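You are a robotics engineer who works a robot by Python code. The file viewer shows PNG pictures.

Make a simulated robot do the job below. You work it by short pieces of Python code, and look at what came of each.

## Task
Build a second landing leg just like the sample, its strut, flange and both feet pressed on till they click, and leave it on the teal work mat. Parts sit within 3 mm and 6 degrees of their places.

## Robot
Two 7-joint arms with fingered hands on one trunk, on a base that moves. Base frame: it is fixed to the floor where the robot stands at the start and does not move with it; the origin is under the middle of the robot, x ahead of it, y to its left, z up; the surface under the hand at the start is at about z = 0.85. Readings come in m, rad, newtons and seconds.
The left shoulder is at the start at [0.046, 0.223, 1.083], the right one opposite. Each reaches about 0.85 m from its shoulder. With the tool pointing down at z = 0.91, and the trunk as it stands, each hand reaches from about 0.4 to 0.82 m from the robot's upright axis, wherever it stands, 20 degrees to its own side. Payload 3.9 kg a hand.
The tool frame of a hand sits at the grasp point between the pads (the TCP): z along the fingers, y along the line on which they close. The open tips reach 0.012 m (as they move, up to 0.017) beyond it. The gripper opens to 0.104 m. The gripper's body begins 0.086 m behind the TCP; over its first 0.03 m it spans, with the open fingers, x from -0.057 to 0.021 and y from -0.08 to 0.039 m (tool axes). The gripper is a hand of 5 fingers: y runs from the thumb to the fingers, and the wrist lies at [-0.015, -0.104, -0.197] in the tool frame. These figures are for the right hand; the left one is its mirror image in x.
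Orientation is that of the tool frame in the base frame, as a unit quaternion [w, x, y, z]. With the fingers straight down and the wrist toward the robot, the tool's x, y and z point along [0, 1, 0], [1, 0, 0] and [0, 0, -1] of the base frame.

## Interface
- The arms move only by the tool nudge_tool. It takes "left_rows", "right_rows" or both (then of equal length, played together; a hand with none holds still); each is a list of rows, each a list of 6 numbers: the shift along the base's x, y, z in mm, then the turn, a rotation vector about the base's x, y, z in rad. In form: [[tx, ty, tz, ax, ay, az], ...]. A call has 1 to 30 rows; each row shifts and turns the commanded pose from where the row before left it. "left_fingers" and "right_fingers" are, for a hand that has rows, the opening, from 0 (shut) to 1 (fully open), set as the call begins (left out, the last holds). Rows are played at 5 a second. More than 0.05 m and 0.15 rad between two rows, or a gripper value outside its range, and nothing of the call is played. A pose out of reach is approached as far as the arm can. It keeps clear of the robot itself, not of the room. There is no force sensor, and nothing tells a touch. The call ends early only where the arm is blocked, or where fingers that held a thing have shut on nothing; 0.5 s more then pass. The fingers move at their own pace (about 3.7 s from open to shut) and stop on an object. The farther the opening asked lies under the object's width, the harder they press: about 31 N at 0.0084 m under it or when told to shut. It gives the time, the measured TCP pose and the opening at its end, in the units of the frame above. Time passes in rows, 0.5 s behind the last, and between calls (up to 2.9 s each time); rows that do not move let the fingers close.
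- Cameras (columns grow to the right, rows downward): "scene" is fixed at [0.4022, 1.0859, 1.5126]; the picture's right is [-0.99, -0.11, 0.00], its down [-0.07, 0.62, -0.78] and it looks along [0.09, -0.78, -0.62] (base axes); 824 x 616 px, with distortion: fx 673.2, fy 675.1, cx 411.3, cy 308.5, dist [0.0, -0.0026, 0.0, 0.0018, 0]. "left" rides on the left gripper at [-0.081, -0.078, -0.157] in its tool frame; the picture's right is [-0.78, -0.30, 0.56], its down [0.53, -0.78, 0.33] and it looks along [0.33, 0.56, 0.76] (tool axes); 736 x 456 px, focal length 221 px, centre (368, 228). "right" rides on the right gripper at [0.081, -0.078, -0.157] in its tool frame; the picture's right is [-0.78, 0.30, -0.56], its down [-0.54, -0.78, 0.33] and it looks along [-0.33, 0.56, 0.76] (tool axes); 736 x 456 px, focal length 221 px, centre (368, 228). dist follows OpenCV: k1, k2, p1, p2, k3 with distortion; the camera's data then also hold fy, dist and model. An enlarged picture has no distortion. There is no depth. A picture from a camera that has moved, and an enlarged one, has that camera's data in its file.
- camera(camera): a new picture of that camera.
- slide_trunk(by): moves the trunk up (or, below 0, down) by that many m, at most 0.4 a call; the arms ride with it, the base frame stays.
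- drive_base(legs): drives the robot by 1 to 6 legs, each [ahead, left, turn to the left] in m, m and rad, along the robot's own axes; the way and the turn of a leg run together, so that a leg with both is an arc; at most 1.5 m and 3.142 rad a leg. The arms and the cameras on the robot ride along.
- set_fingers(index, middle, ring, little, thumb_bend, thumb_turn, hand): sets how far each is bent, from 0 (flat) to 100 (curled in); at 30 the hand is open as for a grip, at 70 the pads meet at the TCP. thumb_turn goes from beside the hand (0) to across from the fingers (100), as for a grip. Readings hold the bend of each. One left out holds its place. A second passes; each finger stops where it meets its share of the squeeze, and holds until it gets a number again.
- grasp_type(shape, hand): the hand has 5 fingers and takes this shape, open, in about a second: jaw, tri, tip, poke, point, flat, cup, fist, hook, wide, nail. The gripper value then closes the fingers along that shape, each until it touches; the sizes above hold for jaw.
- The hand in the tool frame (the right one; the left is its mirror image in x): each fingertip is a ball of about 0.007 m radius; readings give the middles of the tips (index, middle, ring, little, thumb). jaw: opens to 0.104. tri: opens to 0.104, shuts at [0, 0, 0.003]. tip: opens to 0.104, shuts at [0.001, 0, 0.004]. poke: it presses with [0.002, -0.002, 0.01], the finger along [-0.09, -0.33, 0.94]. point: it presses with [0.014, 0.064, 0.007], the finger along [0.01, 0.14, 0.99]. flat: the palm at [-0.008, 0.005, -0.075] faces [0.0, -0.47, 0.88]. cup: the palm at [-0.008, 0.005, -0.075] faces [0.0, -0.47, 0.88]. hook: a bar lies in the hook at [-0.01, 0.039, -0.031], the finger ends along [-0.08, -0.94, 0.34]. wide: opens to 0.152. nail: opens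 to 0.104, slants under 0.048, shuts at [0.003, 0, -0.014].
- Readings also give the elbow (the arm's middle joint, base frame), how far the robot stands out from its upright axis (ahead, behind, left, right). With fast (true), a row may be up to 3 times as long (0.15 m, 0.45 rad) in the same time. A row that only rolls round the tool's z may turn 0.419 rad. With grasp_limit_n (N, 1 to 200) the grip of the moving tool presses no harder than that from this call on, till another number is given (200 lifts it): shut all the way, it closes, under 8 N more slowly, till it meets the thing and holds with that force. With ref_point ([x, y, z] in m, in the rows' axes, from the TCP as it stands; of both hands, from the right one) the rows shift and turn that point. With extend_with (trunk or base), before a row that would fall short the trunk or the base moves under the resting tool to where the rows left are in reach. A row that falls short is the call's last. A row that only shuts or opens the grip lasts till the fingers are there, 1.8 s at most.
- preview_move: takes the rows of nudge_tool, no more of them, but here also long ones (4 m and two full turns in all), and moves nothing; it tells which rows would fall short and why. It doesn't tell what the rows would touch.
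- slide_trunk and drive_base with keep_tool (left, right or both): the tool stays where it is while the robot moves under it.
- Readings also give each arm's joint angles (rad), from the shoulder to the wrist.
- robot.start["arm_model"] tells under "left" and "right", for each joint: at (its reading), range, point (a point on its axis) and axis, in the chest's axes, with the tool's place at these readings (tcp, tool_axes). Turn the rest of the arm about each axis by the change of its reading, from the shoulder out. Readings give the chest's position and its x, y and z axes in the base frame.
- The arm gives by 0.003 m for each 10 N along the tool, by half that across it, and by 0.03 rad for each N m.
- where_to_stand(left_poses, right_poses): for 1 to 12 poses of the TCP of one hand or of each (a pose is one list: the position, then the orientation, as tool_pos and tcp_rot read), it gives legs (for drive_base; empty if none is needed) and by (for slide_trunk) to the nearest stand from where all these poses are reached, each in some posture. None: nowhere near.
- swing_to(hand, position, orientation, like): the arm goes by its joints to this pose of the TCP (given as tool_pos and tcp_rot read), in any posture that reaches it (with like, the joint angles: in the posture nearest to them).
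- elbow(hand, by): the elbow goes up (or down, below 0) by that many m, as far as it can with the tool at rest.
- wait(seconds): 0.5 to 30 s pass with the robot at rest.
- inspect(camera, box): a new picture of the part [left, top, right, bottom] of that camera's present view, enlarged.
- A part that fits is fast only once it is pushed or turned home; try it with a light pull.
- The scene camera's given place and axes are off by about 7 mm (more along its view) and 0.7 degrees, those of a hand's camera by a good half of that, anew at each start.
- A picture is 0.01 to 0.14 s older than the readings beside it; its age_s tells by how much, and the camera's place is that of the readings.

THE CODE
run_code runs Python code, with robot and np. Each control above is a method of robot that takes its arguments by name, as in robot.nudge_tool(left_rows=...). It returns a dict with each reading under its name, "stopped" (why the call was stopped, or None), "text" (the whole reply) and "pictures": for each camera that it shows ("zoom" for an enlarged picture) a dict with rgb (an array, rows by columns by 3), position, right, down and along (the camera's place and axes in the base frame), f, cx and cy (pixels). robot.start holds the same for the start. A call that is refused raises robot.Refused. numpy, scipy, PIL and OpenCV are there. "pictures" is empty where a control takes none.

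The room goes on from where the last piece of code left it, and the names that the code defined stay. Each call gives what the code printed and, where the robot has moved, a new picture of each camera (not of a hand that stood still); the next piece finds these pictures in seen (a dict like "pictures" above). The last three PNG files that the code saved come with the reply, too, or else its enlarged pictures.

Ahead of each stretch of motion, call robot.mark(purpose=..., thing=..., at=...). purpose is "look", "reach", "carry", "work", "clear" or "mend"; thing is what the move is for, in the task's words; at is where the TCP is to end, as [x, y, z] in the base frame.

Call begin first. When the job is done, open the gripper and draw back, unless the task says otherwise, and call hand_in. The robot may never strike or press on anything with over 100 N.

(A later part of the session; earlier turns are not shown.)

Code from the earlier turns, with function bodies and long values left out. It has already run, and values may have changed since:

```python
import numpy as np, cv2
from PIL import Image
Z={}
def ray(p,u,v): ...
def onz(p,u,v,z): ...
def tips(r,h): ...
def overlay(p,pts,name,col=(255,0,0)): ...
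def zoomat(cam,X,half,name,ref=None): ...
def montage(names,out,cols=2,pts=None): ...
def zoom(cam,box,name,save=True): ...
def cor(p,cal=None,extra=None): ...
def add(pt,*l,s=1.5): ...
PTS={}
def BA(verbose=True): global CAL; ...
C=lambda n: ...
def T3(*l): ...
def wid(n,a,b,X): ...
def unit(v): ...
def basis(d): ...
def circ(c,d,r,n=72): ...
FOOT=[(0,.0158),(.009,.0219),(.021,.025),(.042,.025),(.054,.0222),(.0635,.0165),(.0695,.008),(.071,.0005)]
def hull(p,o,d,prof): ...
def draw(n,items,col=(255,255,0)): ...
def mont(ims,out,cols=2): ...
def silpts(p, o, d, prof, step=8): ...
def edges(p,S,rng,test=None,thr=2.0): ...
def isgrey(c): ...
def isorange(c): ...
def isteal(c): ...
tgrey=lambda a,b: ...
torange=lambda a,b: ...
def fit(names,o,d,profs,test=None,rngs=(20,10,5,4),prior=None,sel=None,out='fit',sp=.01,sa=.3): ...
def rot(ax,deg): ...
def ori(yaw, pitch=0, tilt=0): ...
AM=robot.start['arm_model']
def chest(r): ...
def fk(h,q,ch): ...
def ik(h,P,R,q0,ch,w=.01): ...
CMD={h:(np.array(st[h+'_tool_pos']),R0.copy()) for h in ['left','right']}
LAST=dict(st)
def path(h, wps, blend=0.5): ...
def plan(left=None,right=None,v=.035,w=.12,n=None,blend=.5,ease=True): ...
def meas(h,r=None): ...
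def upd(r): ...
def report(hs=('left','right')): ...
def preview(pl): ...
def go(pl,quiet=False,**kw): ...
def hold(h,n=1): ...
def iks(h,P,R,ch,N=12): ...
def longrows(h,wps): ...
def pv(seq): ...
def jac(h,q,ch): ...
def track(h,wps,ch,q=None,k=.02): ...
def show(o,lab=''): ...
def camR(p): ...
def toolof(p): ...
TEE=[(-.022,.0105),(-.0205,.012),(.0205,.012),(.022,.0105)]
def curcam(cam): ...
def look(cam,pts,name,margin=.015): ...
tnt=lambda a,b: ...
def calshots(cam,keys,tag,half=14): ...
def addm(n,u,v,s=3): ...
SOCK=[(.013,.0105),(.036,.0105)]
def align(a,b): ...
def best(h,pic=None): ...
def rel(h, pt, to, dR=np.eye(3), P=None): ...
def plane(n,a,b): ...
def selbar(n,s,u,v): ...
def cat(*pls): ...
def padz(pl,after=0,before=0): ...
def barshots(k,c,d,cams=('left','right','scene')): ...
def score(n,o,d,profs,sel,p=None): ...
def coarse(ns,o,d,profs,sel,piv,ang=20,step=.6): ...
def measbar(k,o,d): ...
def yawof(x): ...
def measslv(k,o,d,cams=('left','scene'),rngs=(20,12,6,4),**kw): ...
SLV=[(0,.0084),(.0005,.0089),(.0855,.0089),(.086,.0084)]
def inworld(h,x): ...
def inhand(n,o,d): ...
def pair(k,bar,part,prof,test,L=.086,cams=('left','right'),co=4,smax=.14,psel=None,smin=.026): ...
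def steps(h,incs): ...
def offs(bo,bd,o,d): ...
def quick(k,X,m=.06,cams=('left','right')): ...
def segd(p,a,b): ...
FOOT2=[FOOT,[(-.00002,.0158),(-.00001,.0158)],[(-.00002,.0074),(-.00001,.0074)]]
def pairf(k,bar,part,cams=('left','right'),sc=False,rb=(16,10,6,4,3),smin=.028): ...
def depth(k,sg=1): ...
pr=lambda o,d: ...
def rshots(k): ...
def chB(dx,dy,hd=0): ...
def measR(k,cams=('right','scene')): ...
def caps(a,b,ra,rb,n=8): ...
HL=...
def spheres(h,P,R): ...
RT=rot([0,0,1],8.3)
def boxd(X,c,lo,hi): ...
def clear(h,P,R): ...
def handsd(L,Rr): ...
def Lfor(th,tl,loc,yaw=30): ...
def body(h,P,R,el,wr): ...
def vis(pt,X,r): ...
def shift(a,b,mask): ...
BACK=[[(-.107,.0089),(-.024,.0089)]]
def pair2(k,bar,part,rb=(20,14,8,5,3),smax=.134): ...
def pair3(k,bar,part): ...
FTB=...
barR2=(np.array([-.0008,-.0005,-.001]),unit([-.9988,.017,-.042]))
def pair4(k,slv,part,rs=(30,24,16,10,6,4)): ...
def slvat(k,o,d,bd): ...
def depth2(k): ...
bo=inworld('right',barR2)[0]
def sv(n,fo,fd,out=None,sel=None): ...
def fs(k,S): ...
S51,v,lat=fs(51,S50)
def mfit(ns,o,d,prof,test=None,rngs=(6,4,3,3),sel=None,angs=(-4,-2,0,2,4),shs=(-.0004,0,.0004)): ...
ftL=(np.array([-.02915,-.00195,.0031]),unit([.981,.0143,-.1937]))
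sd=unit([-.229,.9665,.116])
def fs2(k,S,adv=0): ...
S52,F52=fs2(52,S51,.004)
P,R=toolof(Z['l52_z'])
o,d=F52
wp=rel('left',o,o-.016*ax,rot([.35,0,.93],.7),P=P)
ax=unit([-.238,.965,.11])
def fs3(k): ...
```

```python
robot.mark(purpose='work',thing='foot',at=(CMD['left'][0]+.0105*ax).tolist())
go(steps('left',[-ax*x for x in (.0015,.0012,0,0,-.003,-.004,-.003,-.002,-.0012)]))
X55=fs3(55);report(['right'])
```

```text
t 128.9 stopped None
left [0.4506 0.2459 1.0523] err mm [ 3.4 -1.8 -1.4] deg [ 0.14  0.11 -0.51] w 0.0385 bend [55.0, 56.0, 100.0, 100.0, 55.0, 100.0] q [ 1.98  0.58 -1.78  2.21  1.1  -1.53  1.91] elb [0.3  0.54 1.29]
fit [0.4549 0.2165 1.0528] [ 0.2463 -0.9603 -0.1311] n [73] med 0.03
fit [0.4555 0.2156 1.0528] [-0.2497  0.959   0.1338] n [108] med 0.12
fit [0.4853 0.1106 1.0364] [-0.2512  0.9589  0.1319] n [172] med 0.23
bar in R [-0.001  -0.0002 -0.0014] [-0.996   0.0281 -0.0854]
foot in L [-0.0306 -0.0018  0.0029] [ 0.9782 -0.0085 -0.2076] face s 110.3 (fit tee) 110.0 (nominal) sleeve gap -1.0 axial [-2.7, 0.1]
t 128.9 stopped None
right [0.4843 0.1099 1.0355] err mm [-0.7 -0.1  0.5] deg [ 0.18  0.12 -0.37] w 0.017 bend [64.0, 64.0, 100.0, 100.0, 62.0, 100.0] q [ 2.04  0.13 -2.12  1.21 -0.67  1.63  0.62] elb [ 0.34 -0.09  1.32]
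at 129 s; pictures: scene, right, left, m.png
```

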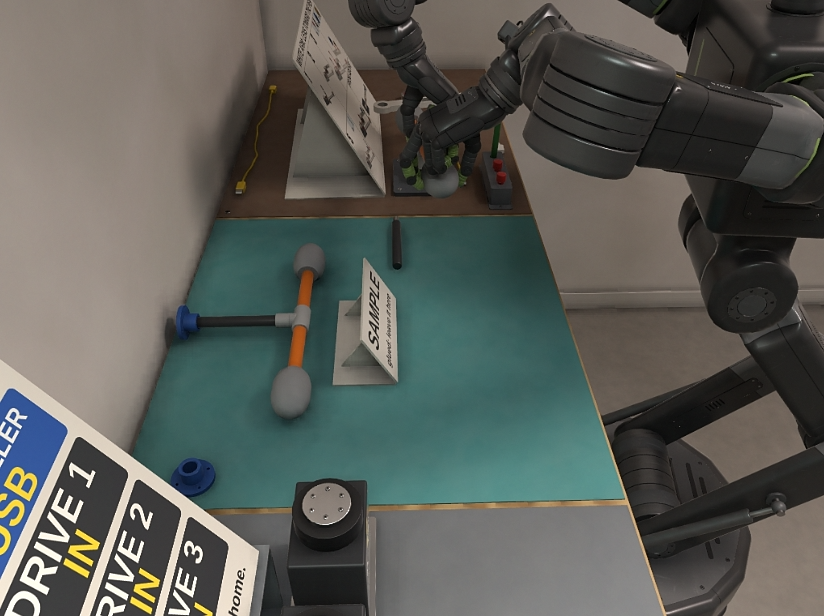

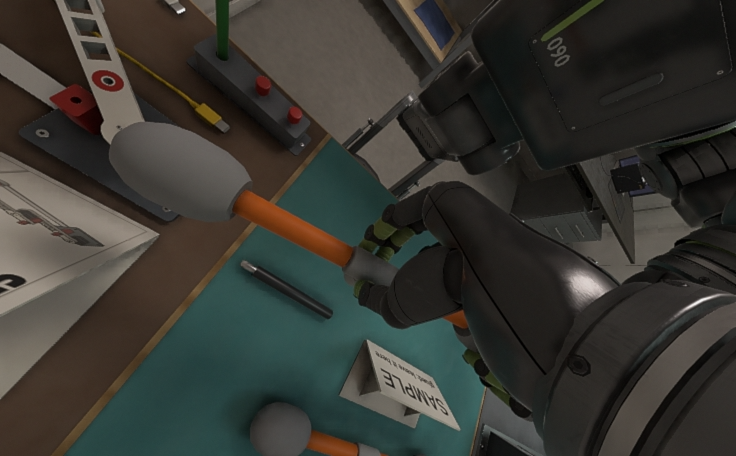

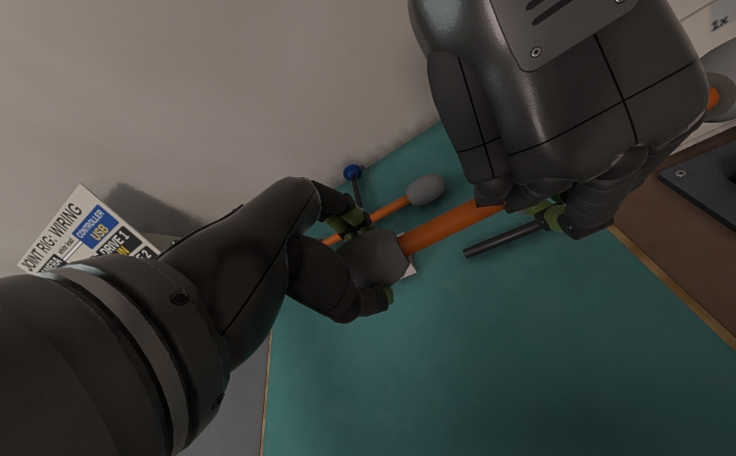

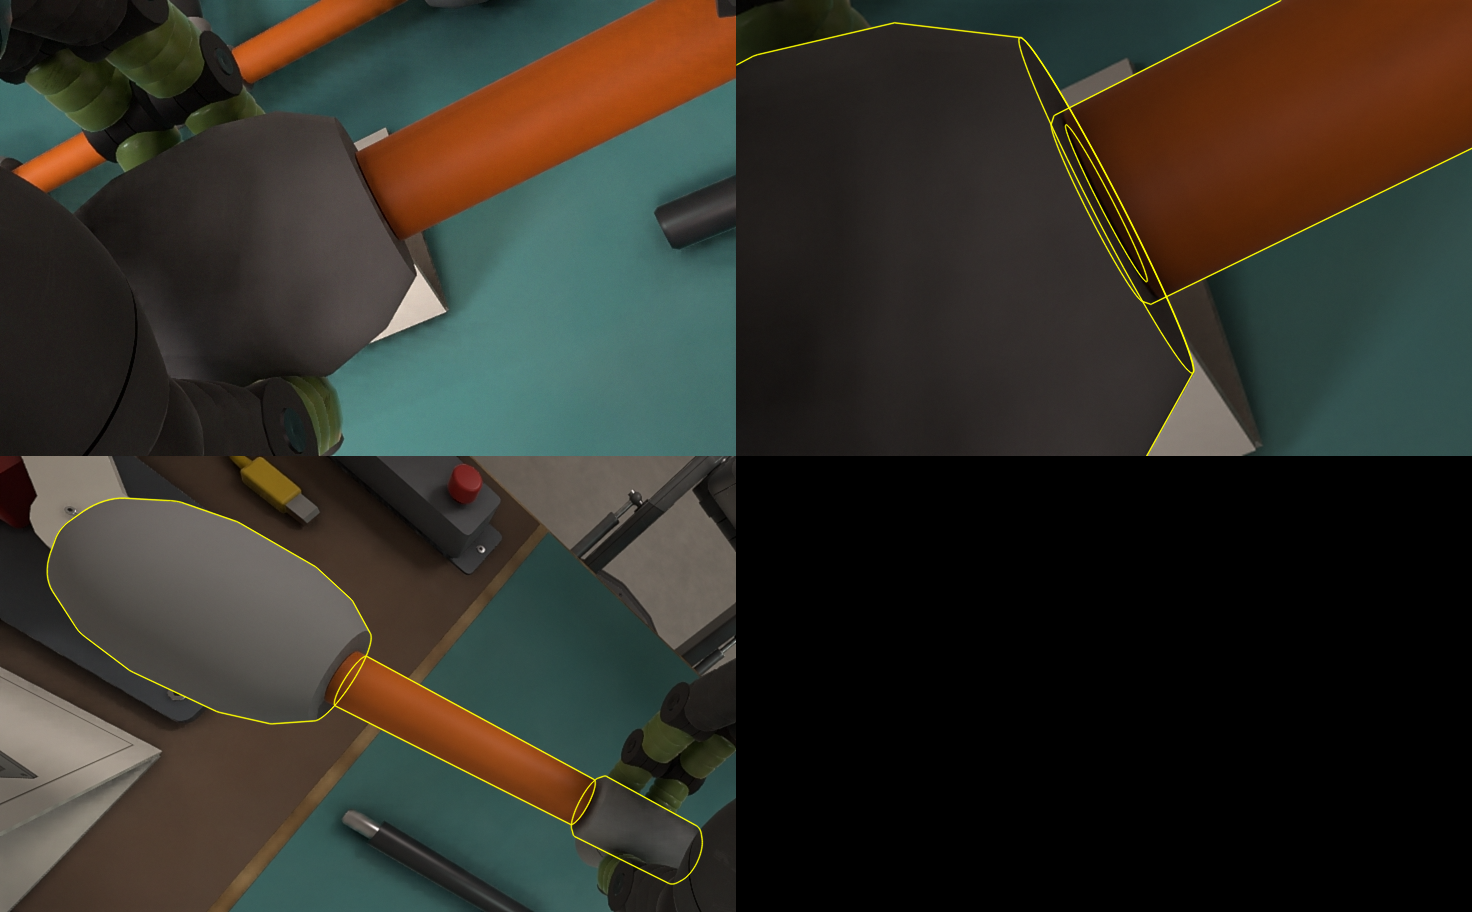

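```python
zoom('scene',[160,295,225,345],'s56_sf',False);zoom('scene',[160,450,226,502],'s56_fl',False)
zoom('right',[400,270,530,360],'r56_w',False)
g=lambda n,k=1.8:np.clip(Z[n]['rgb']*k,0,255).astype(np.uint8)
mont([g('s56_sf'),g('s56_fl'),g('l32_fl'),g('r56_w')],'m')
```

```text
at 129 s; pictures: m.png
```

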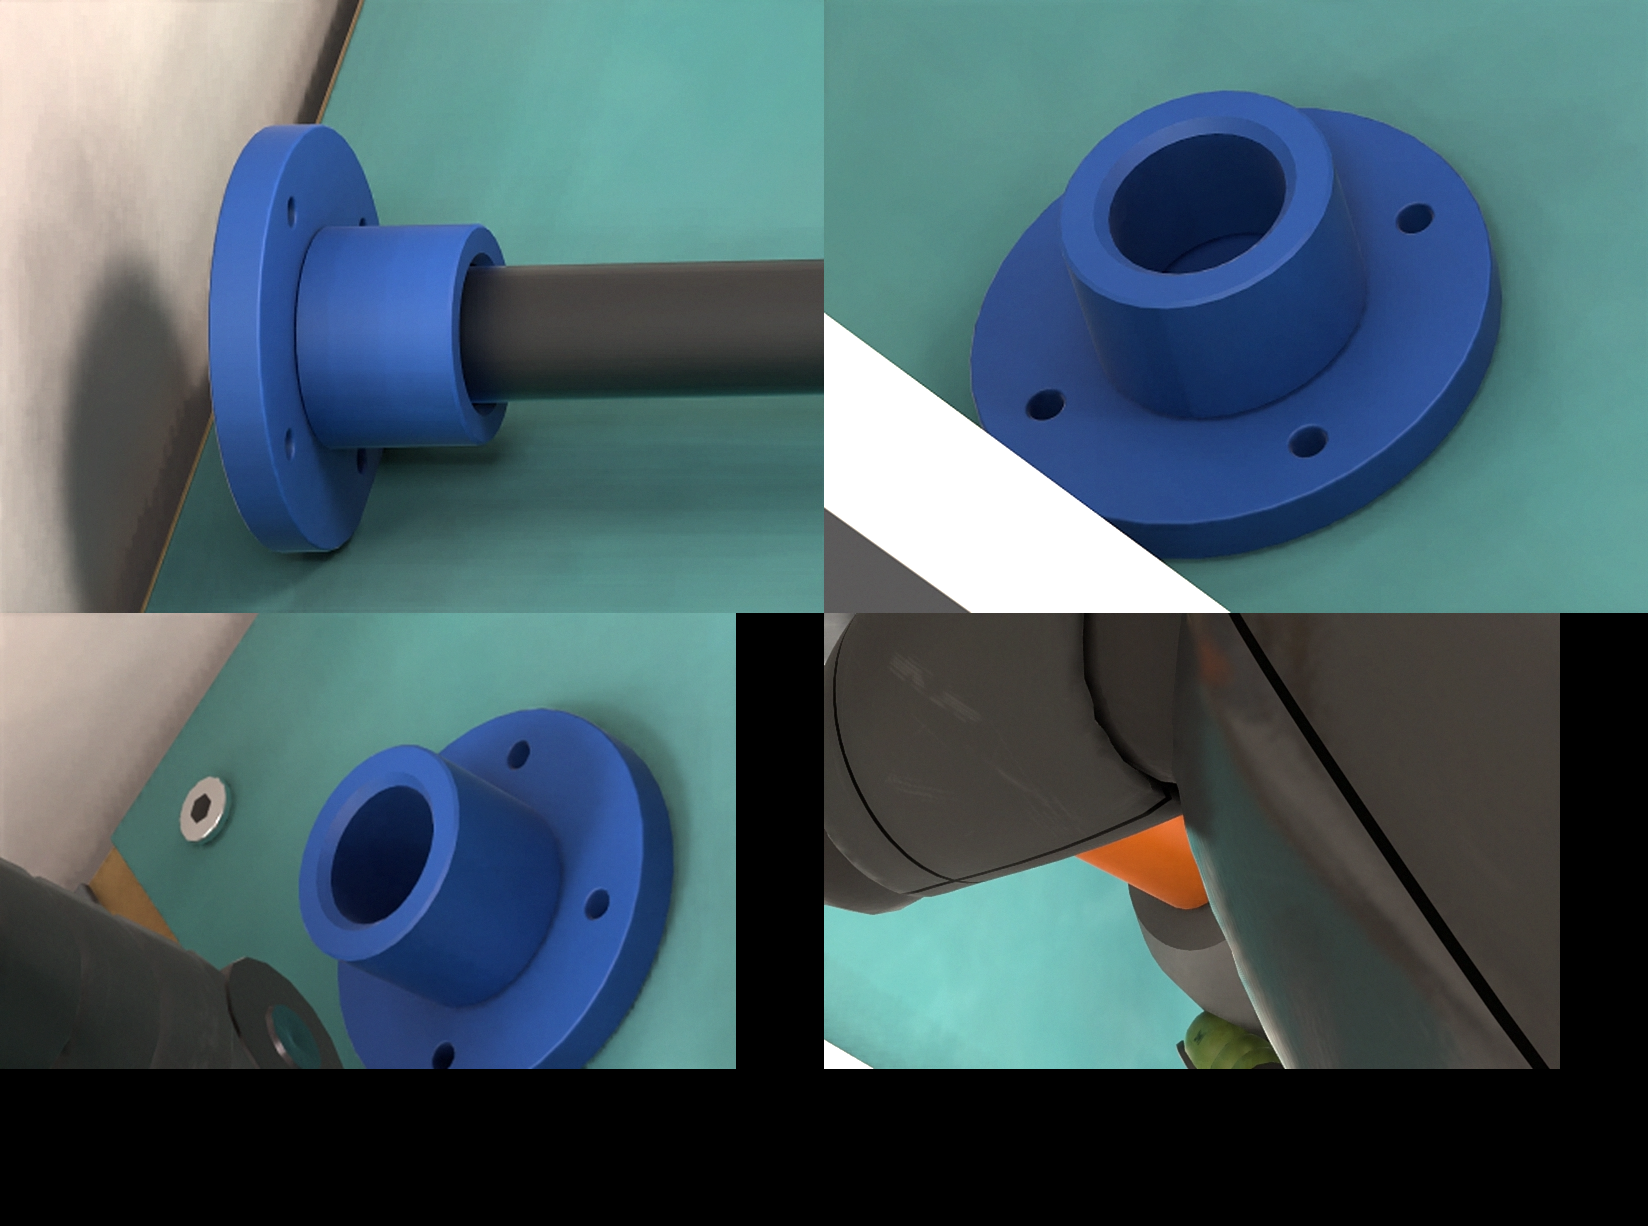

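```python
fh=np.array([.6994,.6272,.873])
for n,pts in (('s56_fl',[(221,404),(484,441),(591,218)]),('l32_fl',[(518,141),(597,291),(443,443)])):
    for u,v in pts:
        X=onz(C(n),u,v,.856);print(n,X,np.degrees(np.arctan2(*(X-fh)[1::-1])).round(1),np.linalg.norm((X-fh)[:2]).round(4))
# sample flange holes: plane normal along the sample's strut
n_=RT[:,0];p=C('s56_sf');pts=[(292,210),(290,443),(361,461),(362,228)]
c0=np.array([.633,.359,.875])+n_*(.036+.1095+.017)
Xs=[]
for u,v in pts:
    o,d=ray(p,u,v);Xs.append(o+d*((c0-o)@n_)/(d@n_))
Xs=np.array(Xs);c=Xs.mean(0);print(c)
for X in Xs: print(np.degrees(np.arctan2(X[2]-c[2],(X-c)@RT[:,1])).round(1),np.linalg.norm(X-c).round(4))
ring=lambda s,r:[(s-1e-5,r),(s,r)]
for ro in (.01275,):
    FL=[ring(0,ro),ring(0,.0094),ring(-.00125,.00815),[(0,ro),(-.017,ro)],[(-.017,.025),(-.023,.025)]]
    o,d=fit(['s56_fl','l32_fl'],fh,[0,0,1],FL,None,rngs=(10,6,4,3),prior=lambda a,b:b[:2]/.001)
print(PTS['flh']);print(HL);print(AM['left']['range'],AM['right']['range'])
```

```text
s56_fl [0.7134 0.6404 0.856 ] 43.2 0.0193
s56_fl [0.6866 0.6415 0.856 ] 131.8 0.0193
s56_fl [0.6853 0.6147 0.856 ] -138.5 0.0188
l32_fl [0.7117 0.611  0.856 ] -52.7 0.0204
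l32_fl [0.6851 0.6123 0.856 ] -133.8 0.0207
l32_fl [0.6864 0.6388 0.856 ] 138.3 0.0174
[0.7925 0.3915 0.881 ]
89.0 0.0191
-0.3 0.0187
-90.6 0.0195
178.5 0.0188
fit [0.7004 0.6259 0.872 ] [ 0.0001 -0.      1.    ] n [306, 215] med 1.02
[0.6999 0.6265 0.8727]
[(array([ 0.015, -0.104, -0.197]), 0.055), (array([ 0.015 , -0.0799, -0.1651]), np.float64(0.04)), (array([ 0.015 , -0.0769, -0.1611]), np.float64(0.039142857142857146)), (array([ 0.015 , -0.0739, -0.1571]), np.float64(0.038285714285714284)), (array([ 0.015 , -0.0709, -0.1531]), np.float64(0.03742857142857143)), (array([ 0.015 , -0.0679, -0.1491]), np.float64(0.036571428571428574)), (array([ 0.015 , -0.0649, -0.1451]), np.float64(0.03571428571428572)), (array([ 0.015 , -0.0619, -0.1411]), np.float64(0.03485714285714286)), (array([ 0.015 , -0.0588, -0.1371]), np.float64(0.034)), (array([ 0.015 , -0.0588, -0.1371]), np.float64(0.034)), (array([ 0.015 , -0.0554, -0.1325]), np.float64(0.03342857142857143)), (array([ 0.015, -0.052, -0.128]), np.float64(0.032857142857142856)), (array([ 0.015 , -0.0485, -0.1234]), np.float64(0.032285714285714286)), (array([ 0.015 , -0.0451, -0.1189]), np.float64(0.031714285714285716)), (array([ 0.015 , -0.0416, -0.1143]), np.float64(0.031142857142857142)), (array([ 0.015 , -0.0382, -0.1097]), np.float64(0.030571428571428572)), (array([ 0.015 , -0.0348, -0.1052]), np.float64(0.03)), (array([ 0.035, -0.035, -0.115]), np.float64(0.017)), (array([ 0.0363, -0.0286, -0.1107]), np.float64(0.016571428571428574)), (array([ 0.0376, -0.0221, -0.1064]), np.float64(0.016142857142857143)), (array([ 0.0389, -0.0157, -0.1021]), np.float64(0.015714285714285715)), (array([ 0.0401, -0.0093, -0.0979]), np.float64(0.015285714285714286)), (array([ 0.0414, -0.0029, -0.0936]), np.float64(0.014857142857142857)), (array([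 0.0427,  0.0036, -0.0893]), np.float64(0.01442857142857143)), (array([ 0.044,  0.01 , -0.085]), np.float64(0.014)), (array([-0.005, -0.02 , -0.12 ]), np.float64(0.018)), (array([-0.0057, -0.0143, -0.115 ]), np.float64(0.01714285714285714)), (array([-0.0064, -0.0086, -0.11  ]), np.float64(0.016285714285714285)), (array([-0.0071, -0.0029, -0.105 ]), np.float64(0.015428571428571429)), (array([-0.0079,  0.0029, -0.1   ]), np.float64(0.014571428571428572)), (array([-0.0086,  0.0086, -0.095 ]), np.float64(0.013714285714285714)), (array([-0.0093,  0.0143, -0.09  ]), np.float64(0.012857142857142859)), (array([-0.01 ,  0.02 , -0.085]), np.float64(0.012)), (array([ 0.   , -0.04 , -0.095]), np.float64(0.021)), (array([ 0.    , -0.04  , -0.0886]), np.float64(0.019714285714285715)), (array([ 0.    , -0.04  , -0.0821]), np.float64(0.01842857142857143)), (array([ 0.    , -0.04  , -0.0757]), np.float64(0.017142857142857144)), (array([ 0.    , -0.04  , -0.0693]), np.float64(0.015857142857142858)), (array([ 0.    , -0.04  , -0.0629]), np.float64(0.014571428571428572)), (array([ 0.    , -0.04  , -0.0564]), np.float64(0.013285714285714286)), (array([ 0.  , -0.04, -0.05]), np.float64(0.012)), (array([ 0.  , -0.04, -0.05]), np.float64(0.012)), (array([ 0.    , -0.0386, -0.0429]), np.float64(0.011571428571428571)), (array([ 0.    , -0.0371, -0.0357]), np.float64(0.011142857142857144)), (array([ 0.    , -0.0357, -0.0286]), np.float64(0.010714285714285714)), (array([ 0.    , -0.0343, -0.0214]), np.float64(0.010285714285714285)), (array([ 0.    , -0.0329, -0.0143]), np.float64(0.009857142857142856)), (array([ 0.    , -0.0314, -0.0071]), np.float64(0.009428571428571429)), (array([ 0.  , -0.03,  0.  ]), np.float64(0.009)), (array([ 0.009,  0.03 , -0.08 ]), np.float64(0.011)), (array([ 0.009 ,  0.0326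, -0.0736]), np.float64(0.010714285714285714)), (array([ 0.009 ,  0.0351, -0.0671]), np.float64(0.010428571428571428)), (array([ 0.009 ,  0.0377, -0.0607]), np.float64(0.010142857142857143)), (array([ 0.009 ,  0.0403, -0.0543]), np.float64(0.009857142857142856)), (array([ 0.009 ,  0.0429, -0.0479]), np.float64(0.009571428571428571)), (array([ 0.009 ,  0.0454, -0.0414]), np.float64(0.009285714285714286)), (array([ 0.009,  0.048, -0.035]), np.float64(0.009)), (array([ 0.04,  0.01, -0.08]), np.float64(0.01)), (array([ 0.0394,  0.01  , -0.0746]), np.float64(0.009857142857142858)), (array([ 0.0389,  0.01  , -0.0691]), np.float64(0.009714285714285713)), (array([ 0.0383,  0.01  , -0.0637]), np.float64(0.009571428571428571)), (array([ 0.0377,  0.01  , -0.0583]), np.float64(0.009428571428571429)), (array([ 0.0371,  0.01  , -0.0529]), np.float64(0.009285714285714286)), (array([ 0.0366,  0.01  , -0.0474]), np.float64(0.009142857142857142)), (array([ 0.036,  0.01 , -0.042]), np.float64(0.009)), (array([-0.085, -0.084, -0.165]), 0.022), (array([-0.03 , -0.08 , -0.165]), np.float64(0.015)), (array([-0.0467, -0.0813, -0.165 ]), np.float64(0.015)), (array([-0.0633, -0.0827, -0.165 ]), np.float64(0.015)), (array([-0.08 , -0.084, -0.165]), np.float64(0.015))]
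[[-1.15192, 2.96706], [-0.40143, 2.56563], [-2.56563, 2.56563], [0.03491, 2.51327], [-2.86234, 2.86234], [-2.00713, 2.00713], [-3.00197, 3.00197]] [[-1.15192, 2.96706], [-0.40143, 2.56563], [-2.56563, 2.56563], [0.03491, 2.51327], [-2.86234, 2.86234], [-2.00713, 2.00713], [-3.00197, 3.00197]]
at 129 s; pictures: fit.png
```

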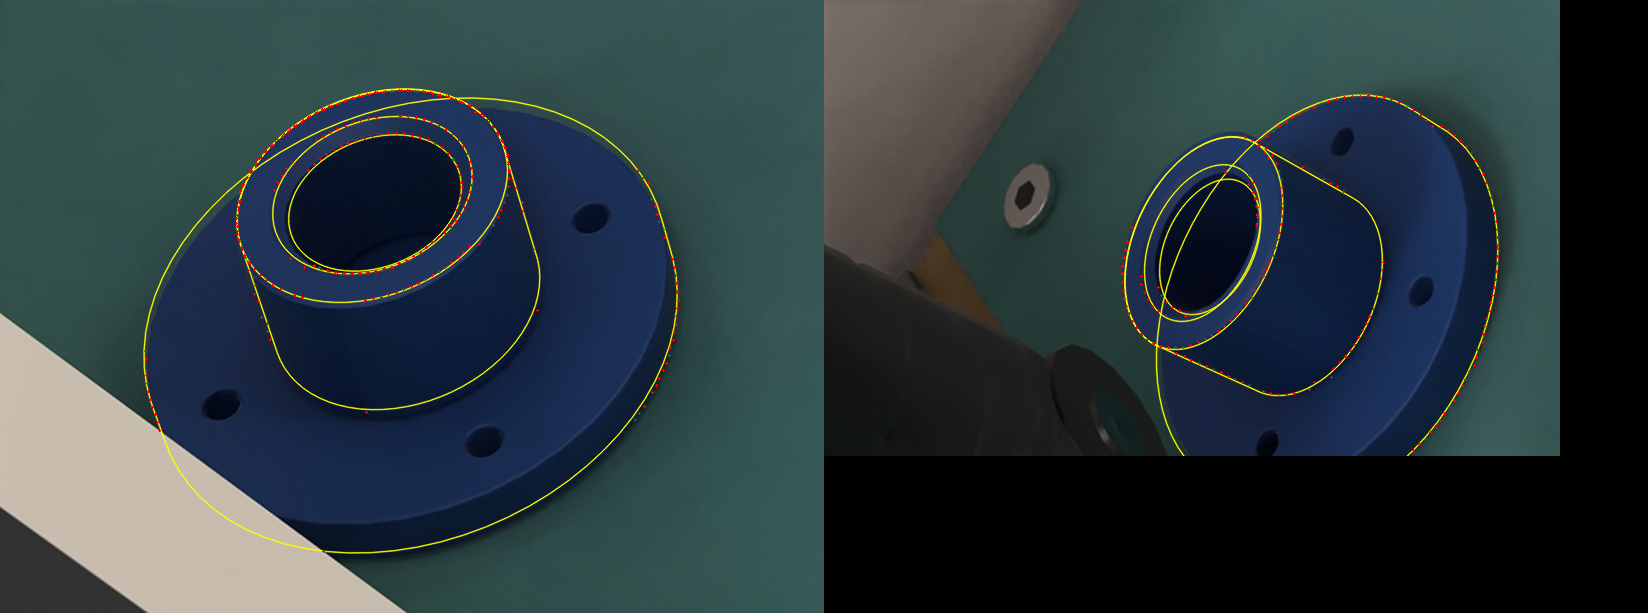

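```python
ch=chest(LAST);print(ch)
tip=np.array([.5375,.0391,.857]);end=np.array([.5154,.1871,.857]);sdv=unit(end-tip);G=tip+.046*sdv;G[2]=.8612;print(G,yawof(sdv))
fh=np.array([.6999,.6265,.8727])
for al in (-6,-10,-14,-18,-22): print(al,clear('left',[fh[0],fh[1],.953],ori(90+al,0,-90)))
Lw=[(G+[0,0,.03],ori(8.4)),(G,ori(8.4)),(G+[-.03,.02,.12],ori(12,0,-10)),([.58,.38,1.08],ori(50,0,-65)),([fh[0],fh[1],1.03],ori(76,0,-90)),([fh[0],fh[1],.956],ori(76,0,-90)),([fh[0],fh[1],1.06],ori(76,0,-90)),([.52,.3,1.08],ori(55,0,-90)),([.47,.14,.957],ori(44,0,-90)),([.48,.135,.96],ori(8.3,34)),([.48,.135,.875],ori(8.3,34))]
show(track('left',Lw,ch),'L')
Rw=[([.5,.04,1.05],ori(-170,-12)),([.42,-.12,1.12],ori(-255)),([.47,.14,1.07],ori(-260)),([.47,.14,1.019],ori(-260))]
show(track('right',Rw,ch),'R')
print({k:v for k,v in LAST.items() if 'finger' in k or 'stands' in k or 'out' in k})
```

```text
(array([0.0015, 0.1592, 1.1893]), array([[ 0.9995,  0.0027,  0.031 ],
       [-0.0027,  1.    ,  0.0005],
       [-0.031 , -0.0006,  0.9995]]))
[0.5307 0.0846 0.8612] 8.492900381007374
-6 {'motor': 57, 'rotor': 81, 'stand': 94, 'sign': 39, 'sample': 30, 'wall': 78}
-10 {'motor': 51, 'rotor': 74, 'stand': 92, 'sign': 54, 'sample': 38, 'wall': 80}
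-14 {'motor': 44, 'rotor': 67, 'stand': 89, 'sign': 69, 'sample': 47, 'wall': 82}
-18 {'motor': 37, 'rotor': 57, 'stand': 85, 'sign': 85, 'sample': 57, 'wall': 81}
-22 {'motor': 22, 'rotor': 43, 'stand': 81, 'sign': 100, 'sample': 66, 'wall': 77}
L [ 1.53  0.04 -1.8   1.47  0.86 -1.4   1.73] err 0 elb [0.37 0.37 1.16] wr [0.43 0.08 1.09] m 0.44
L [ 1.44  0.04 -1.78  1.43  0.78 -1.39  1.72] err 0 elb [0.36 0.37 1.13] wr [0.43 0.08 1.06] m 0.44
L [ 1.57  0.23 -1.58  1.78  0.87 -1.54  1.84] err 0 elb [0.37 0.43 1.18] wr [0.39 0.13 1.17] m 0.46
L [ 1.03  1.07 -1.03  2.16  0.28 -1.1   2.48] err 0 elb [0.19 0.66 1.11] wr [0.37 0.42 1.15] m 0.36
L [ 0.51  0.49  0.01  1.38 -0.35 -0.43  2.33] err 0 elb [0.19 0.54 0.94] wr [0.48 0.57 1.01] m 0.67
L [ 0.49  0.29  0.23  1.2  -0.4  -0.17  2.11] err 0 elb [0.2  0.48 0.92] wr [0.48 0.57 0.94] m 0.69
L [ 0.55  0.37  0.17  1.43 -0.13 -0.46  1.92] err 0 elb [0.21 0.5  0.94] wr [0.48 0.57 1.04] m 0.78
L [ 0.08 -0.01 -0.2   2.32 -0.32 -0.82  1.79] err 0 elb [0.08 0.37 0.86] wr [0.3  0.33 1.06] m 0.20
L [-0.23 -0.21 -0.44  2.02 -0.8  -0.32  2.04] err 0 elb [-0.02  0.3   0.88] wr [0.26 0.21 0.94] m 0.19
L [ 0.4  -0.07 -0.93  2.   -0.8  -1.56  0.84] err 0 elb [0.17 0.34 0.89] wr [0.28 0.12 1.07] m 0.33
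L [ 0.29  0.   -0.96  1.85 -0.87 -1.38  1.04] err 0 elb [0.14 0.36 0.88] wr [0.28 0.12 0.98] m 0.40
R [ 2.    0.28 -2.03  1.22 -0.83  1.76  0.64] err 0 elb [ 0.34 -0.14  1.31] wr [0.56 0.07 1.26] m 0.25
R [ 2.04  1.09 -1.77  1.61 -0.74  1.57  1.89] err 0 elb [ 0.19 -0.35  1.26] wr [ 0.46 -0.22  1.32] m 0.44
R [ 1.87  0.5  -1.71  1.54 -0.87  1.1   2.3 ] err 0 elb [ 0.33 -0.21  1.26] wr [0.5  0.04 1.27] m 0.70
R [ 1.79  0.51 -1.75  1.56 -0.93  1.02  2.27] err 0 elb [ 0.33 -0.21  1.24] wr [0.5  0.04 1.22] m 0.73
{'left_fingertips': [[-0.01, 0.0259, 0.0045], [0.0082, 0.0263, 0.0041], [0.0244, -0.0052, -0.065], [0.0373, -0.0046, -0.0714], [-0.0014, -0.0291, 0.0034]], 'right_fingertips': [[0.0081, 0.0153, 0.0035], [-0.0099, 0.016, 0.0044], [-0.0252, -0.004, -0.065], [-0.0378, -0.0059, -0.0696], [-0.0019, -0.0162, 0.0018]], 'stands out': [0.585, 0.364, 0.456, 0.326], "left joints allow a turn about the tool's z of": [3.84, -1.396], "right joints allow a turn about the tool's z of": [2.094, -3.84]}
at 129 s; pictures: none, as the robot has not moved
```

```python
barR2=(np.array([-.0005,0,-.0012]),unit([-.9962,.024,-.083]))
CB=[(s,.025) for s in (-.157,-.145,-.133,.133,.145,.157)]+[(s,.01) for s in np.arange(-.11,.111,.011)]
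def bard(L,Rr):
    X,r=spheres('left',*L);Y=np.array([Rr[0]+Rr[1]@(barR2[0]+s*barR2[1]) for s,_ in CB]);q=np.array([c[1] for c in CB])
    return round(float((np.linalg.norm(X[:,None]-Y,axis=2)-r[:,None]-q).min()*1000))
PL,RL=CMD['left'];PR,RR=CMD['right'];zL=RL[:,2];print(PL,zL)
save=dict(CMD)
p1=steps('left',[-.003*ax,-.002*ax,0*ax,0*ax,-.004*zL,-.012*zL+.002*ax])
CMD['left']=(p1['left']['P'][-1],RL)
Ph=CMD['left'][0]
RPARK=(np.array([.43,-.125,1.12]),ori(-255))
p2=plan(left=[(Ph-.045*zL+.005*ax,RL),([.47,.23,1.04],ori(10,0,-4)),(G+[-.012,.03,.085],ori(8.5)),(G+[0,0,.026],ori(8.5))],
        right=[(PR-.075*ax+[0,0,.02],ori(-172,-11,-1)),([.48,-.06,1.10],ori(-205,-6)),([.44,-.115,1.12],ori(-245,-1)),RPARK],v=.03,w=.12)
for i in range(len(p2['left']['P'])):
    L=(p2['left']['P'][i],p2['left']['R'][i]);Rr=(p2['right']['P'][i],p2['right']['R'][i])
    print(i,L[0].round(3),Rr[0].round(3),'hh',handsd(L,Rr),'bar',bard(L,Rr),'sign',clear('left',*L)['sign'],'f1',(Rr[0]-Rr[1]@barR2[1]*.157).round(3),'f2',(Rr[0]+Rr[1]@barR2[1]*.157).round(3))
CMD.update(save)
print(pv([(( Ph-.045*zL,RL),(PR-.075*ax+[0,0,.02],ori(-172,-11,-1))),(([.47,.23,1.04],ori(10,0,-4)),([.48,-.06,1.10],ori(-205,-6))),((G+[0,0,.026],ori(8.5)),RPARK),((G,ori(8.5)),None)]))
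```

```text
[0.4472 0.2477 1.0537] [ 0.1021 -0.0524 -0.9934]
0 [0.446 0.246 1.069] [0.485 0.11  1.035] hh 78 bar 0 sign 154 f1 [ 0.525 -0.04   1.015] f2 [0.445 0.26  1.055]
1 [0.445 0.247 1.076] [0.488 0.099 1.037] hh 91 bar 4 sign 160 f1 [ 0.526 -0.052  1.018] f2 [0.449 0.25  1.056]
2 [0.444 0.249 1.089] [0.493 0.078 1.04 ] hh 115 bar 18 sign 172 f1 [ 0.528 -0.074  1.023] f2 [0.458 0.23  1.058]
3 [0.443 0.25  1.1  ] [0.498 0.05  1.047] hh 137 bar 42 sign 181 f1 [ 0.524 -0.104  1.031] f2 [0.471 0.204 1.063]
4 [0.447 0.248 1.096] [0.497 0.023 1.057] hh 146 bar 61 sign 177 f1 [ 0.508 -0.133  1.041] f2 [0.486 0.178 1.072]
5 [0.452 0.244 1.085] [ 0.494 -0.     1.068] hh 141 bar 79 sign 165 f1 [ 0.486 -0.157  1.053] f2 [0.501 0.156 1.083]
6 [0.458 0.239 1.07 ] [ 0.489 -0.02   1.078] hh 135 bar 90 sign 151 f1 [ 0.463 -0.174  1.064] f2 [0.515 0.134 1.093]
7 [0.464 0.231 1.055] [ 0.484 -0.037  1.087] hh 130 bar 94 sign 138 f1 [ 0.441 -0.187  1.073] f2 [0.528 0.113 1.101]
8 [0.471 0.22  1.04 ] [ 0.479 -0.052  1.095] hh 125 bar 100 sign 127 f1 [ 0.418 -0.196  1.081] f2 [0.54  0.092 1.109]
9 [0.478 0.207 1.025] [ 0.473 -0.066  1.101] hh 119 bar 107 sign 118 f1 [ 0.396 -0.202  1.087] f2 [0.55  0.07  1.115]
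10 [0.486 0.191 1.009] [ 0.467 -0.077  1.106] hh 113 bar 112 sign 114 f1 [ 0.374 -0.203  1.092] f2 [0.559 0.049 1.12 ]
11 [0.494 0.173 0.994] [ 0.46  -0.087  1.11 ] hh 98 bar 104 sign 107 f1 [ 0.354 -0.201  1.096] f2 [0.567 0.027 1.124]
12 [0.502 0.154 0.978] [ 0.454 -0.096  1.113] hh 82 bar 96 sign 106 f1 [ 0.334 -0.197  1.099] f2 [0.573 0.005 1.127]
13 [0.51  0.135 0.96 ] [ 0.447 -0.105  1.116] hh 71 bar 91 sign 109 f1 [ 0.317 -0.192  1.102] f2 [ 0.577 -0.019  1.13 ]
14 [0.518 0.116 0.94 ] [ 0.44  -0.114  1.119] hh 69 bar 85 sign 118 f1 [ 0.301 -0.184  1.105] f2 [ 0.58  -0.043  1.132]
15 [0.525 0.1   0.917] [ 0.435 -0.12   1.12 ] hh 77 bar 85 sign 128 f1 [ 0.289 -0.177  1.107] f2 [ 0.581 -0.063  1.133]
16 [0.529 0.09  0.897] [ 0.432 -0.123  1.12 ] hh 88 bar 89 sign 131 f1 [ 0.283 -0.172  1.107] f2 [ 0.58  -0.075  1.133]
17 [0.531 0.085 0.887] [ 0.43  -0.125  1.12 ] hh 95 bar 92 sign 133 f1 [ 0.28  -0.169  1.107] f2 [ 0.58  -0.081  1.133]
every row is in reach
at 129 s; pictures: scene
```

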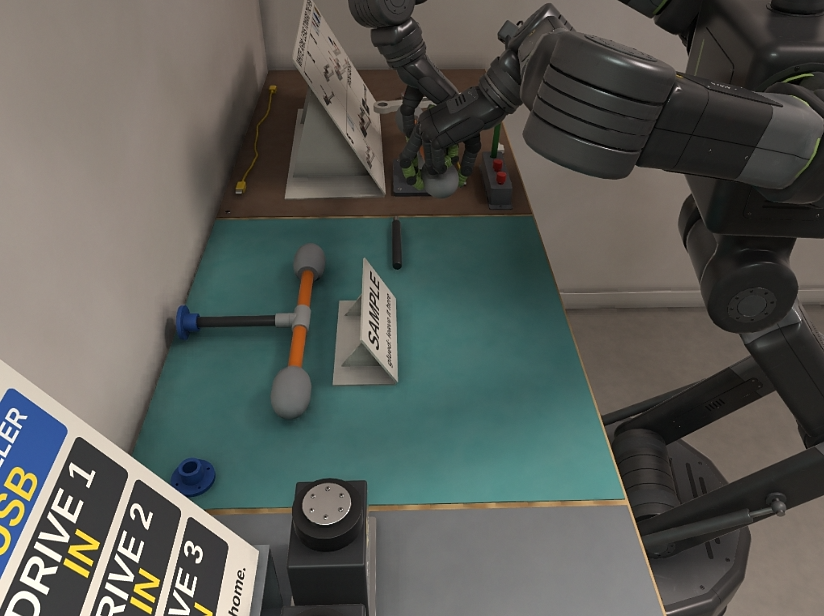

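```python
p1=steps('left',[-.003*ax,-.002*ax,0*ax,-.002*zL,-.008*zL,-.014*zL,-.012*zL,-.005*zL])
robot.mark(purpose='clear',thing='foot',at=p1['left']['P'][-1].tolist())
r=go(p1,left_fingers=.62)
if not r['stopped']:
    Ph=CMD['left'][0]
    p2=plan(left=[(Ph+[.005,-.003,.004],RL),([.47,.225,1.045],ori(10,0,-4)),(G+[-.012,.03,.085],ori(8.5)),(G+[0,0,.024],ori(8.5))],
        right=[(PR-.075*ax+[0,0,.02],ori(-172,-11,-1)),([.48,-.06,1.10],ori(-205,-6)),([.44,-.115,1.12],ori(-245,-1)),RPARK],v=.028,w=.11)
    print(min(bard((p2['left']['P'][i],p2['left']['R'][i]),(p2['right']['P'][i],p2['right']['R'][i])) for i in range(len(p2['left']['P']))))
    robot.mark(purpose='reach',thing='strut',at=G.tolist())
    go(p2,left_fingers=.33)
    look('left',[tip,tip+.07*sdv],'l57_s',.02);look('scene',[tip,end],'s57_s',.025);look('right',[tip,end],'r57_s',.025)
    STR=[(.019,.00725),(.0195,.00775),(.1475,.00775),(.149,.00625)];PIN=[(0,.0036),(.0013,.00485),(.019,.00485)]
    mont([np.clip(draw(n,[(tip+[0,0,.0007],sdv,STR),(tip+[0,0,.0007],sdv,PIN)])*1.4,0,255).astype(np.uint8) for n in('l57_s','s57_s','r57_s')],'m')
    print(LAST['left_fingertips'])
```

```text
t 131.7 stopped None
left [0.4494 0.2454 1.0913] err mm [ 5.2  0.4 -2.6] deg [ 0.19  0.21 -0.26] w 0.0651 bend [45.0, 46.0, 95.0, 96.0, 45.0, 99.0] q [ 2.06  0.58 -1.73  2.18  1.22 -1.56  1.86] elb [0.3  0.55 1.31]
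16
t 136.5 stopped None
left [0.5345 0.0856 0.8829] err mm [ 3.8  1.  -2.3] deg [ 0.13  0.5  -0.06] w 0.034 bend [57.0, 57.0, 95.0, 96.0, 57.0, 100.0] q [ 1.61  0.01 -1.92  1.45  0.95 -1.3   1.78] elb [0.37 0.36 1.18]
right [ 0.4303 -0.1272  1.1204] err mm [ 0.3 -2.2  0.4] deg [-0.03  0.23 -0.3 ] w 0.0166 bend [64.0, 64.0, 100.0, 100.0, 62.0, 100.0] q [ 2.28  1.02 -2.12  1.56 -0.6   1.5   1.75] elb [ 0.19 -0.34  1.3 ]
[[-0.0091, 0.0238, 0.0041], [0.0084, 0.0237, 0.0039], [0.0251, -0.0064, -0.0549], [0.0352, -0.0079, -0.0617], [0.0004, -0.0245, 0.0031]]
at 137 s; pictures: scene, right, left, m.png
```

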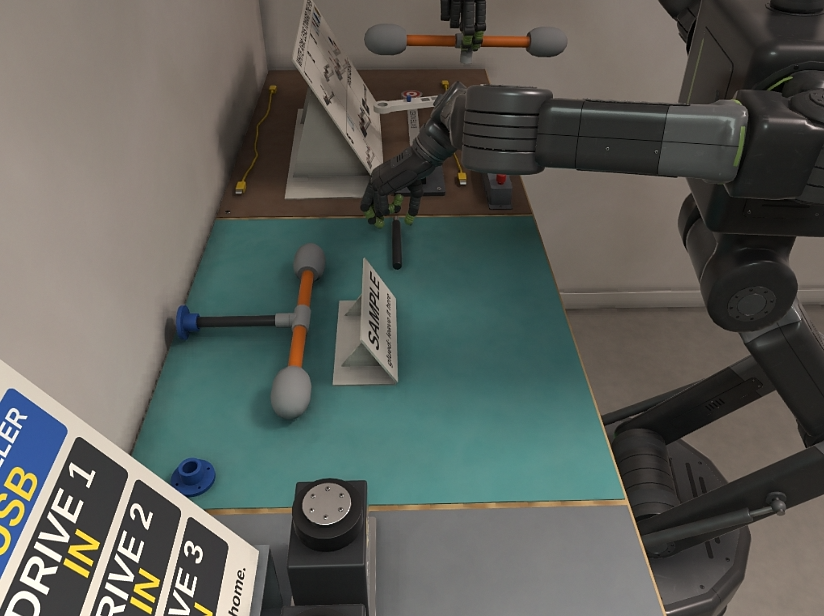

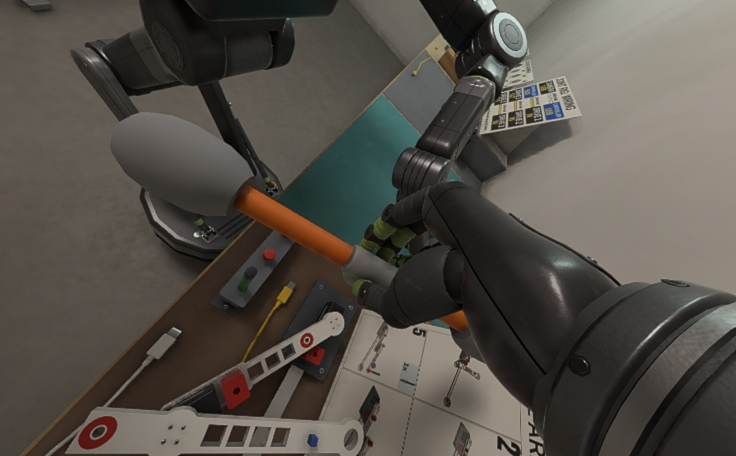

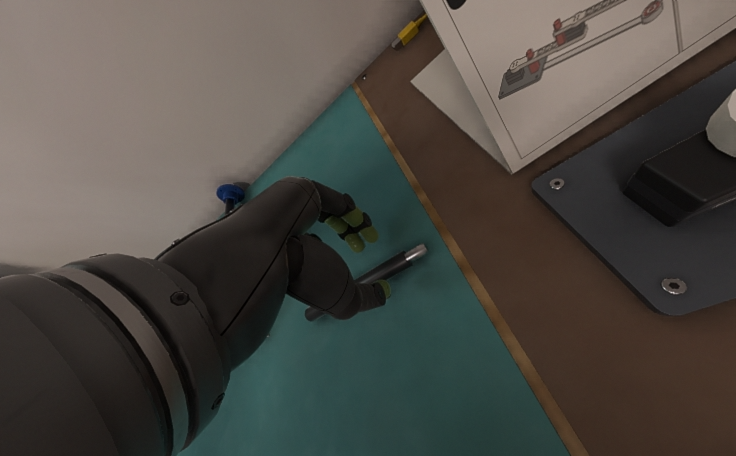

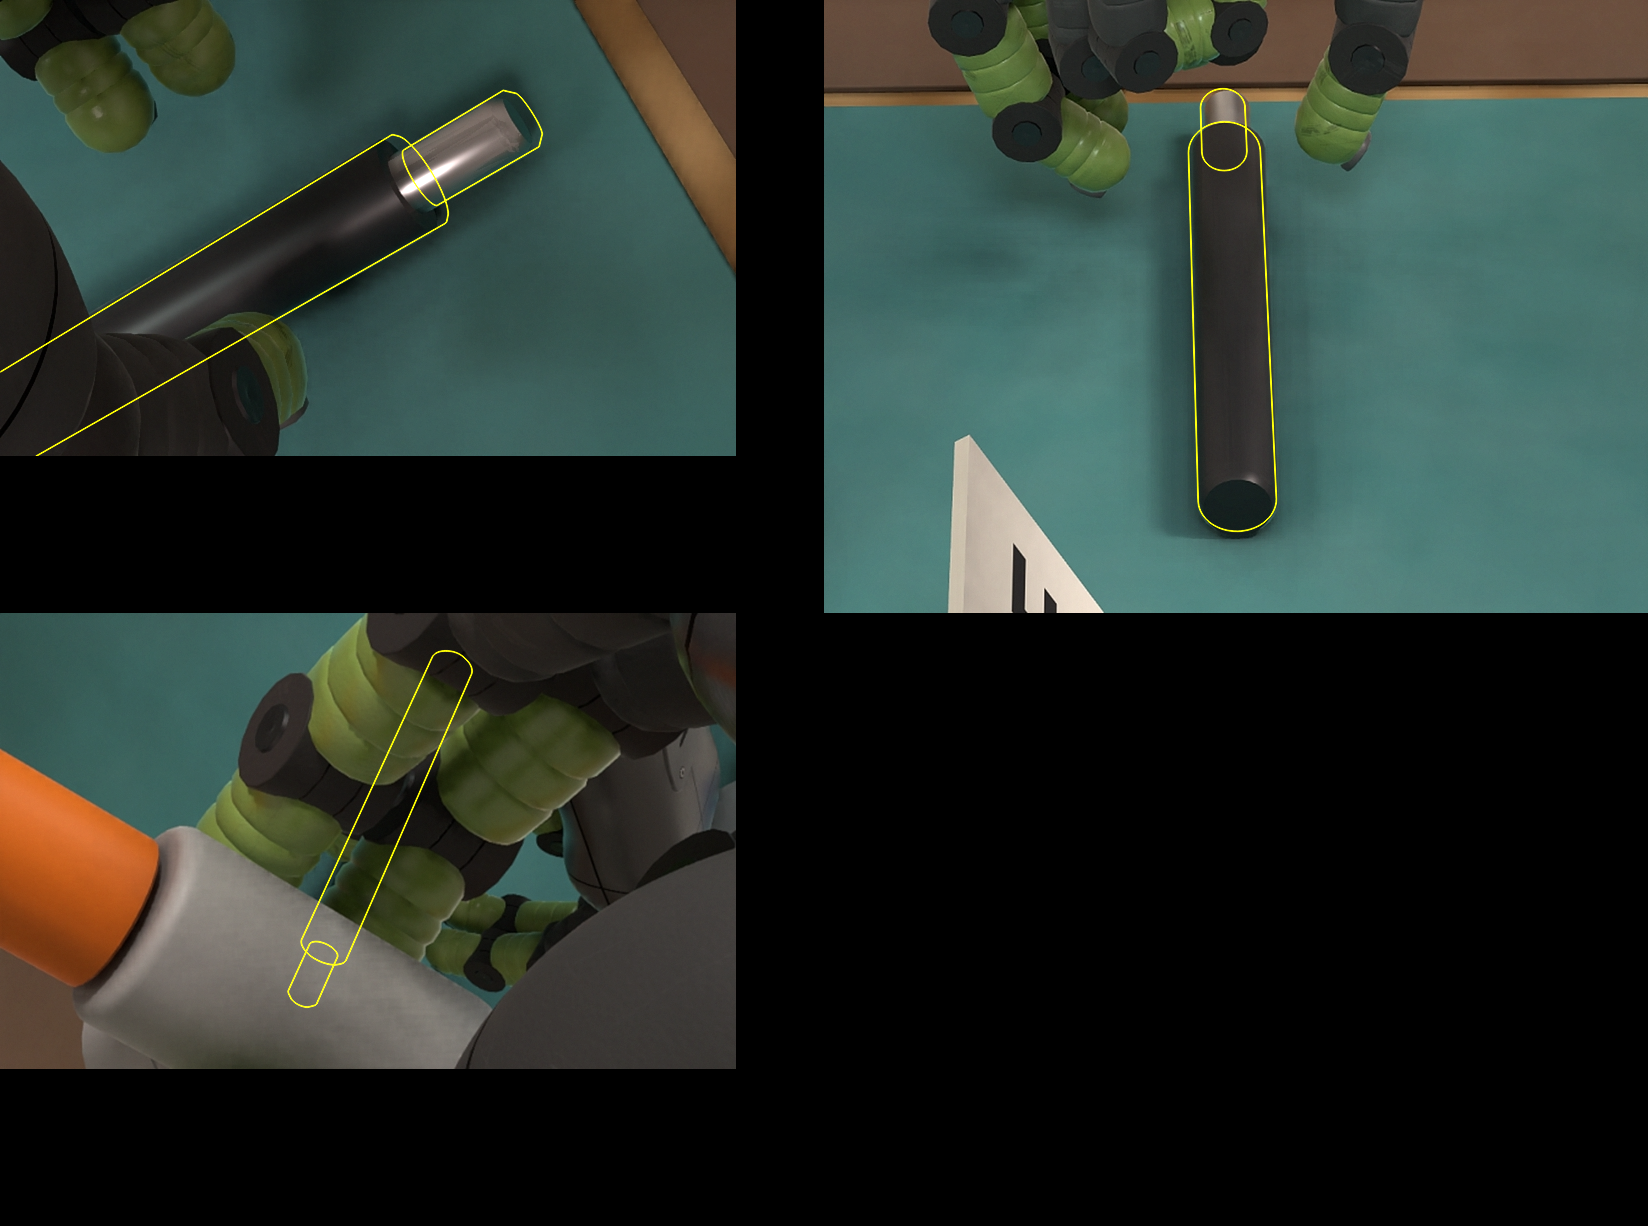

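```python
look('left',[end,end-.02*sdv],'l57_e',.015)
to,td=fit(['l57_s','s57_s','l57_e'],tip+.0012*sdv,sdv,[STR,PIN],None,rngs=(12,8,5,3),sel=lambda n,s,u,v:{'l57_s':s<.05,'s57_s':True,'l57_e':s>.125}[n],prior=lambda a,b:b[2]/.002)
print(inhand('l57_s',to,td),toolof(Z['l57_s'])[0])
b,bdd=inworld('right',barR2);look('scene',[b-.18*bdd,b+.18*bdd],'s57_b',.03);look('scene',[b,b-[0,0,.035]],'s57_t',.03);look('right',[b-.17*bdd,b+.02*bdd],'r57_b',.025)
FT=[(s+.11,r) for s,r in FOOT]
b2,d2=fit(['s57_b','r57_b'],b,bdd,[FTB,FT,TEE]+BACK,None,rngs=(12,8,5,3),sel=lambda n,s,u,v:(-.104<s<-.03 or s<-.112 or (-.0225<s<.01 if n[0]=='r' else s>.112)),out='fitb');print(inhand('r57_b',b2,d2))
Image.fromarray(g('s57_t',1.5)).save('t.png');print(SOCK,TEE)
```

```text
fit [0.5363 0.041  0.859 ] [-0.1415  0.9899 -0.0001] n [94, 125, 60] med 0.55
(array([-0.044 , -0.0039,  0.0248]), array([1.    , 0.0071, 0.0019])) [0.5337 0.085  0.8839]
fit [ 0.4325 -0.1285  1.1211] [0.9659 0.2531 0.0556] n [120, 164] med 0.72
(array([-0.0011, -0.0017, -0.0027]), array([-0.9983,  0.0002, -0.0587]))
[(0.013, 0.0105), (0.036, 0.0105)] [(-0.022, 0.0105), (-0.0205, 0.012), (0.0205, 0.012), (0.022, 0.0105)]
at 137 s; pictures: fit.png, fitb.png, t.png
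```

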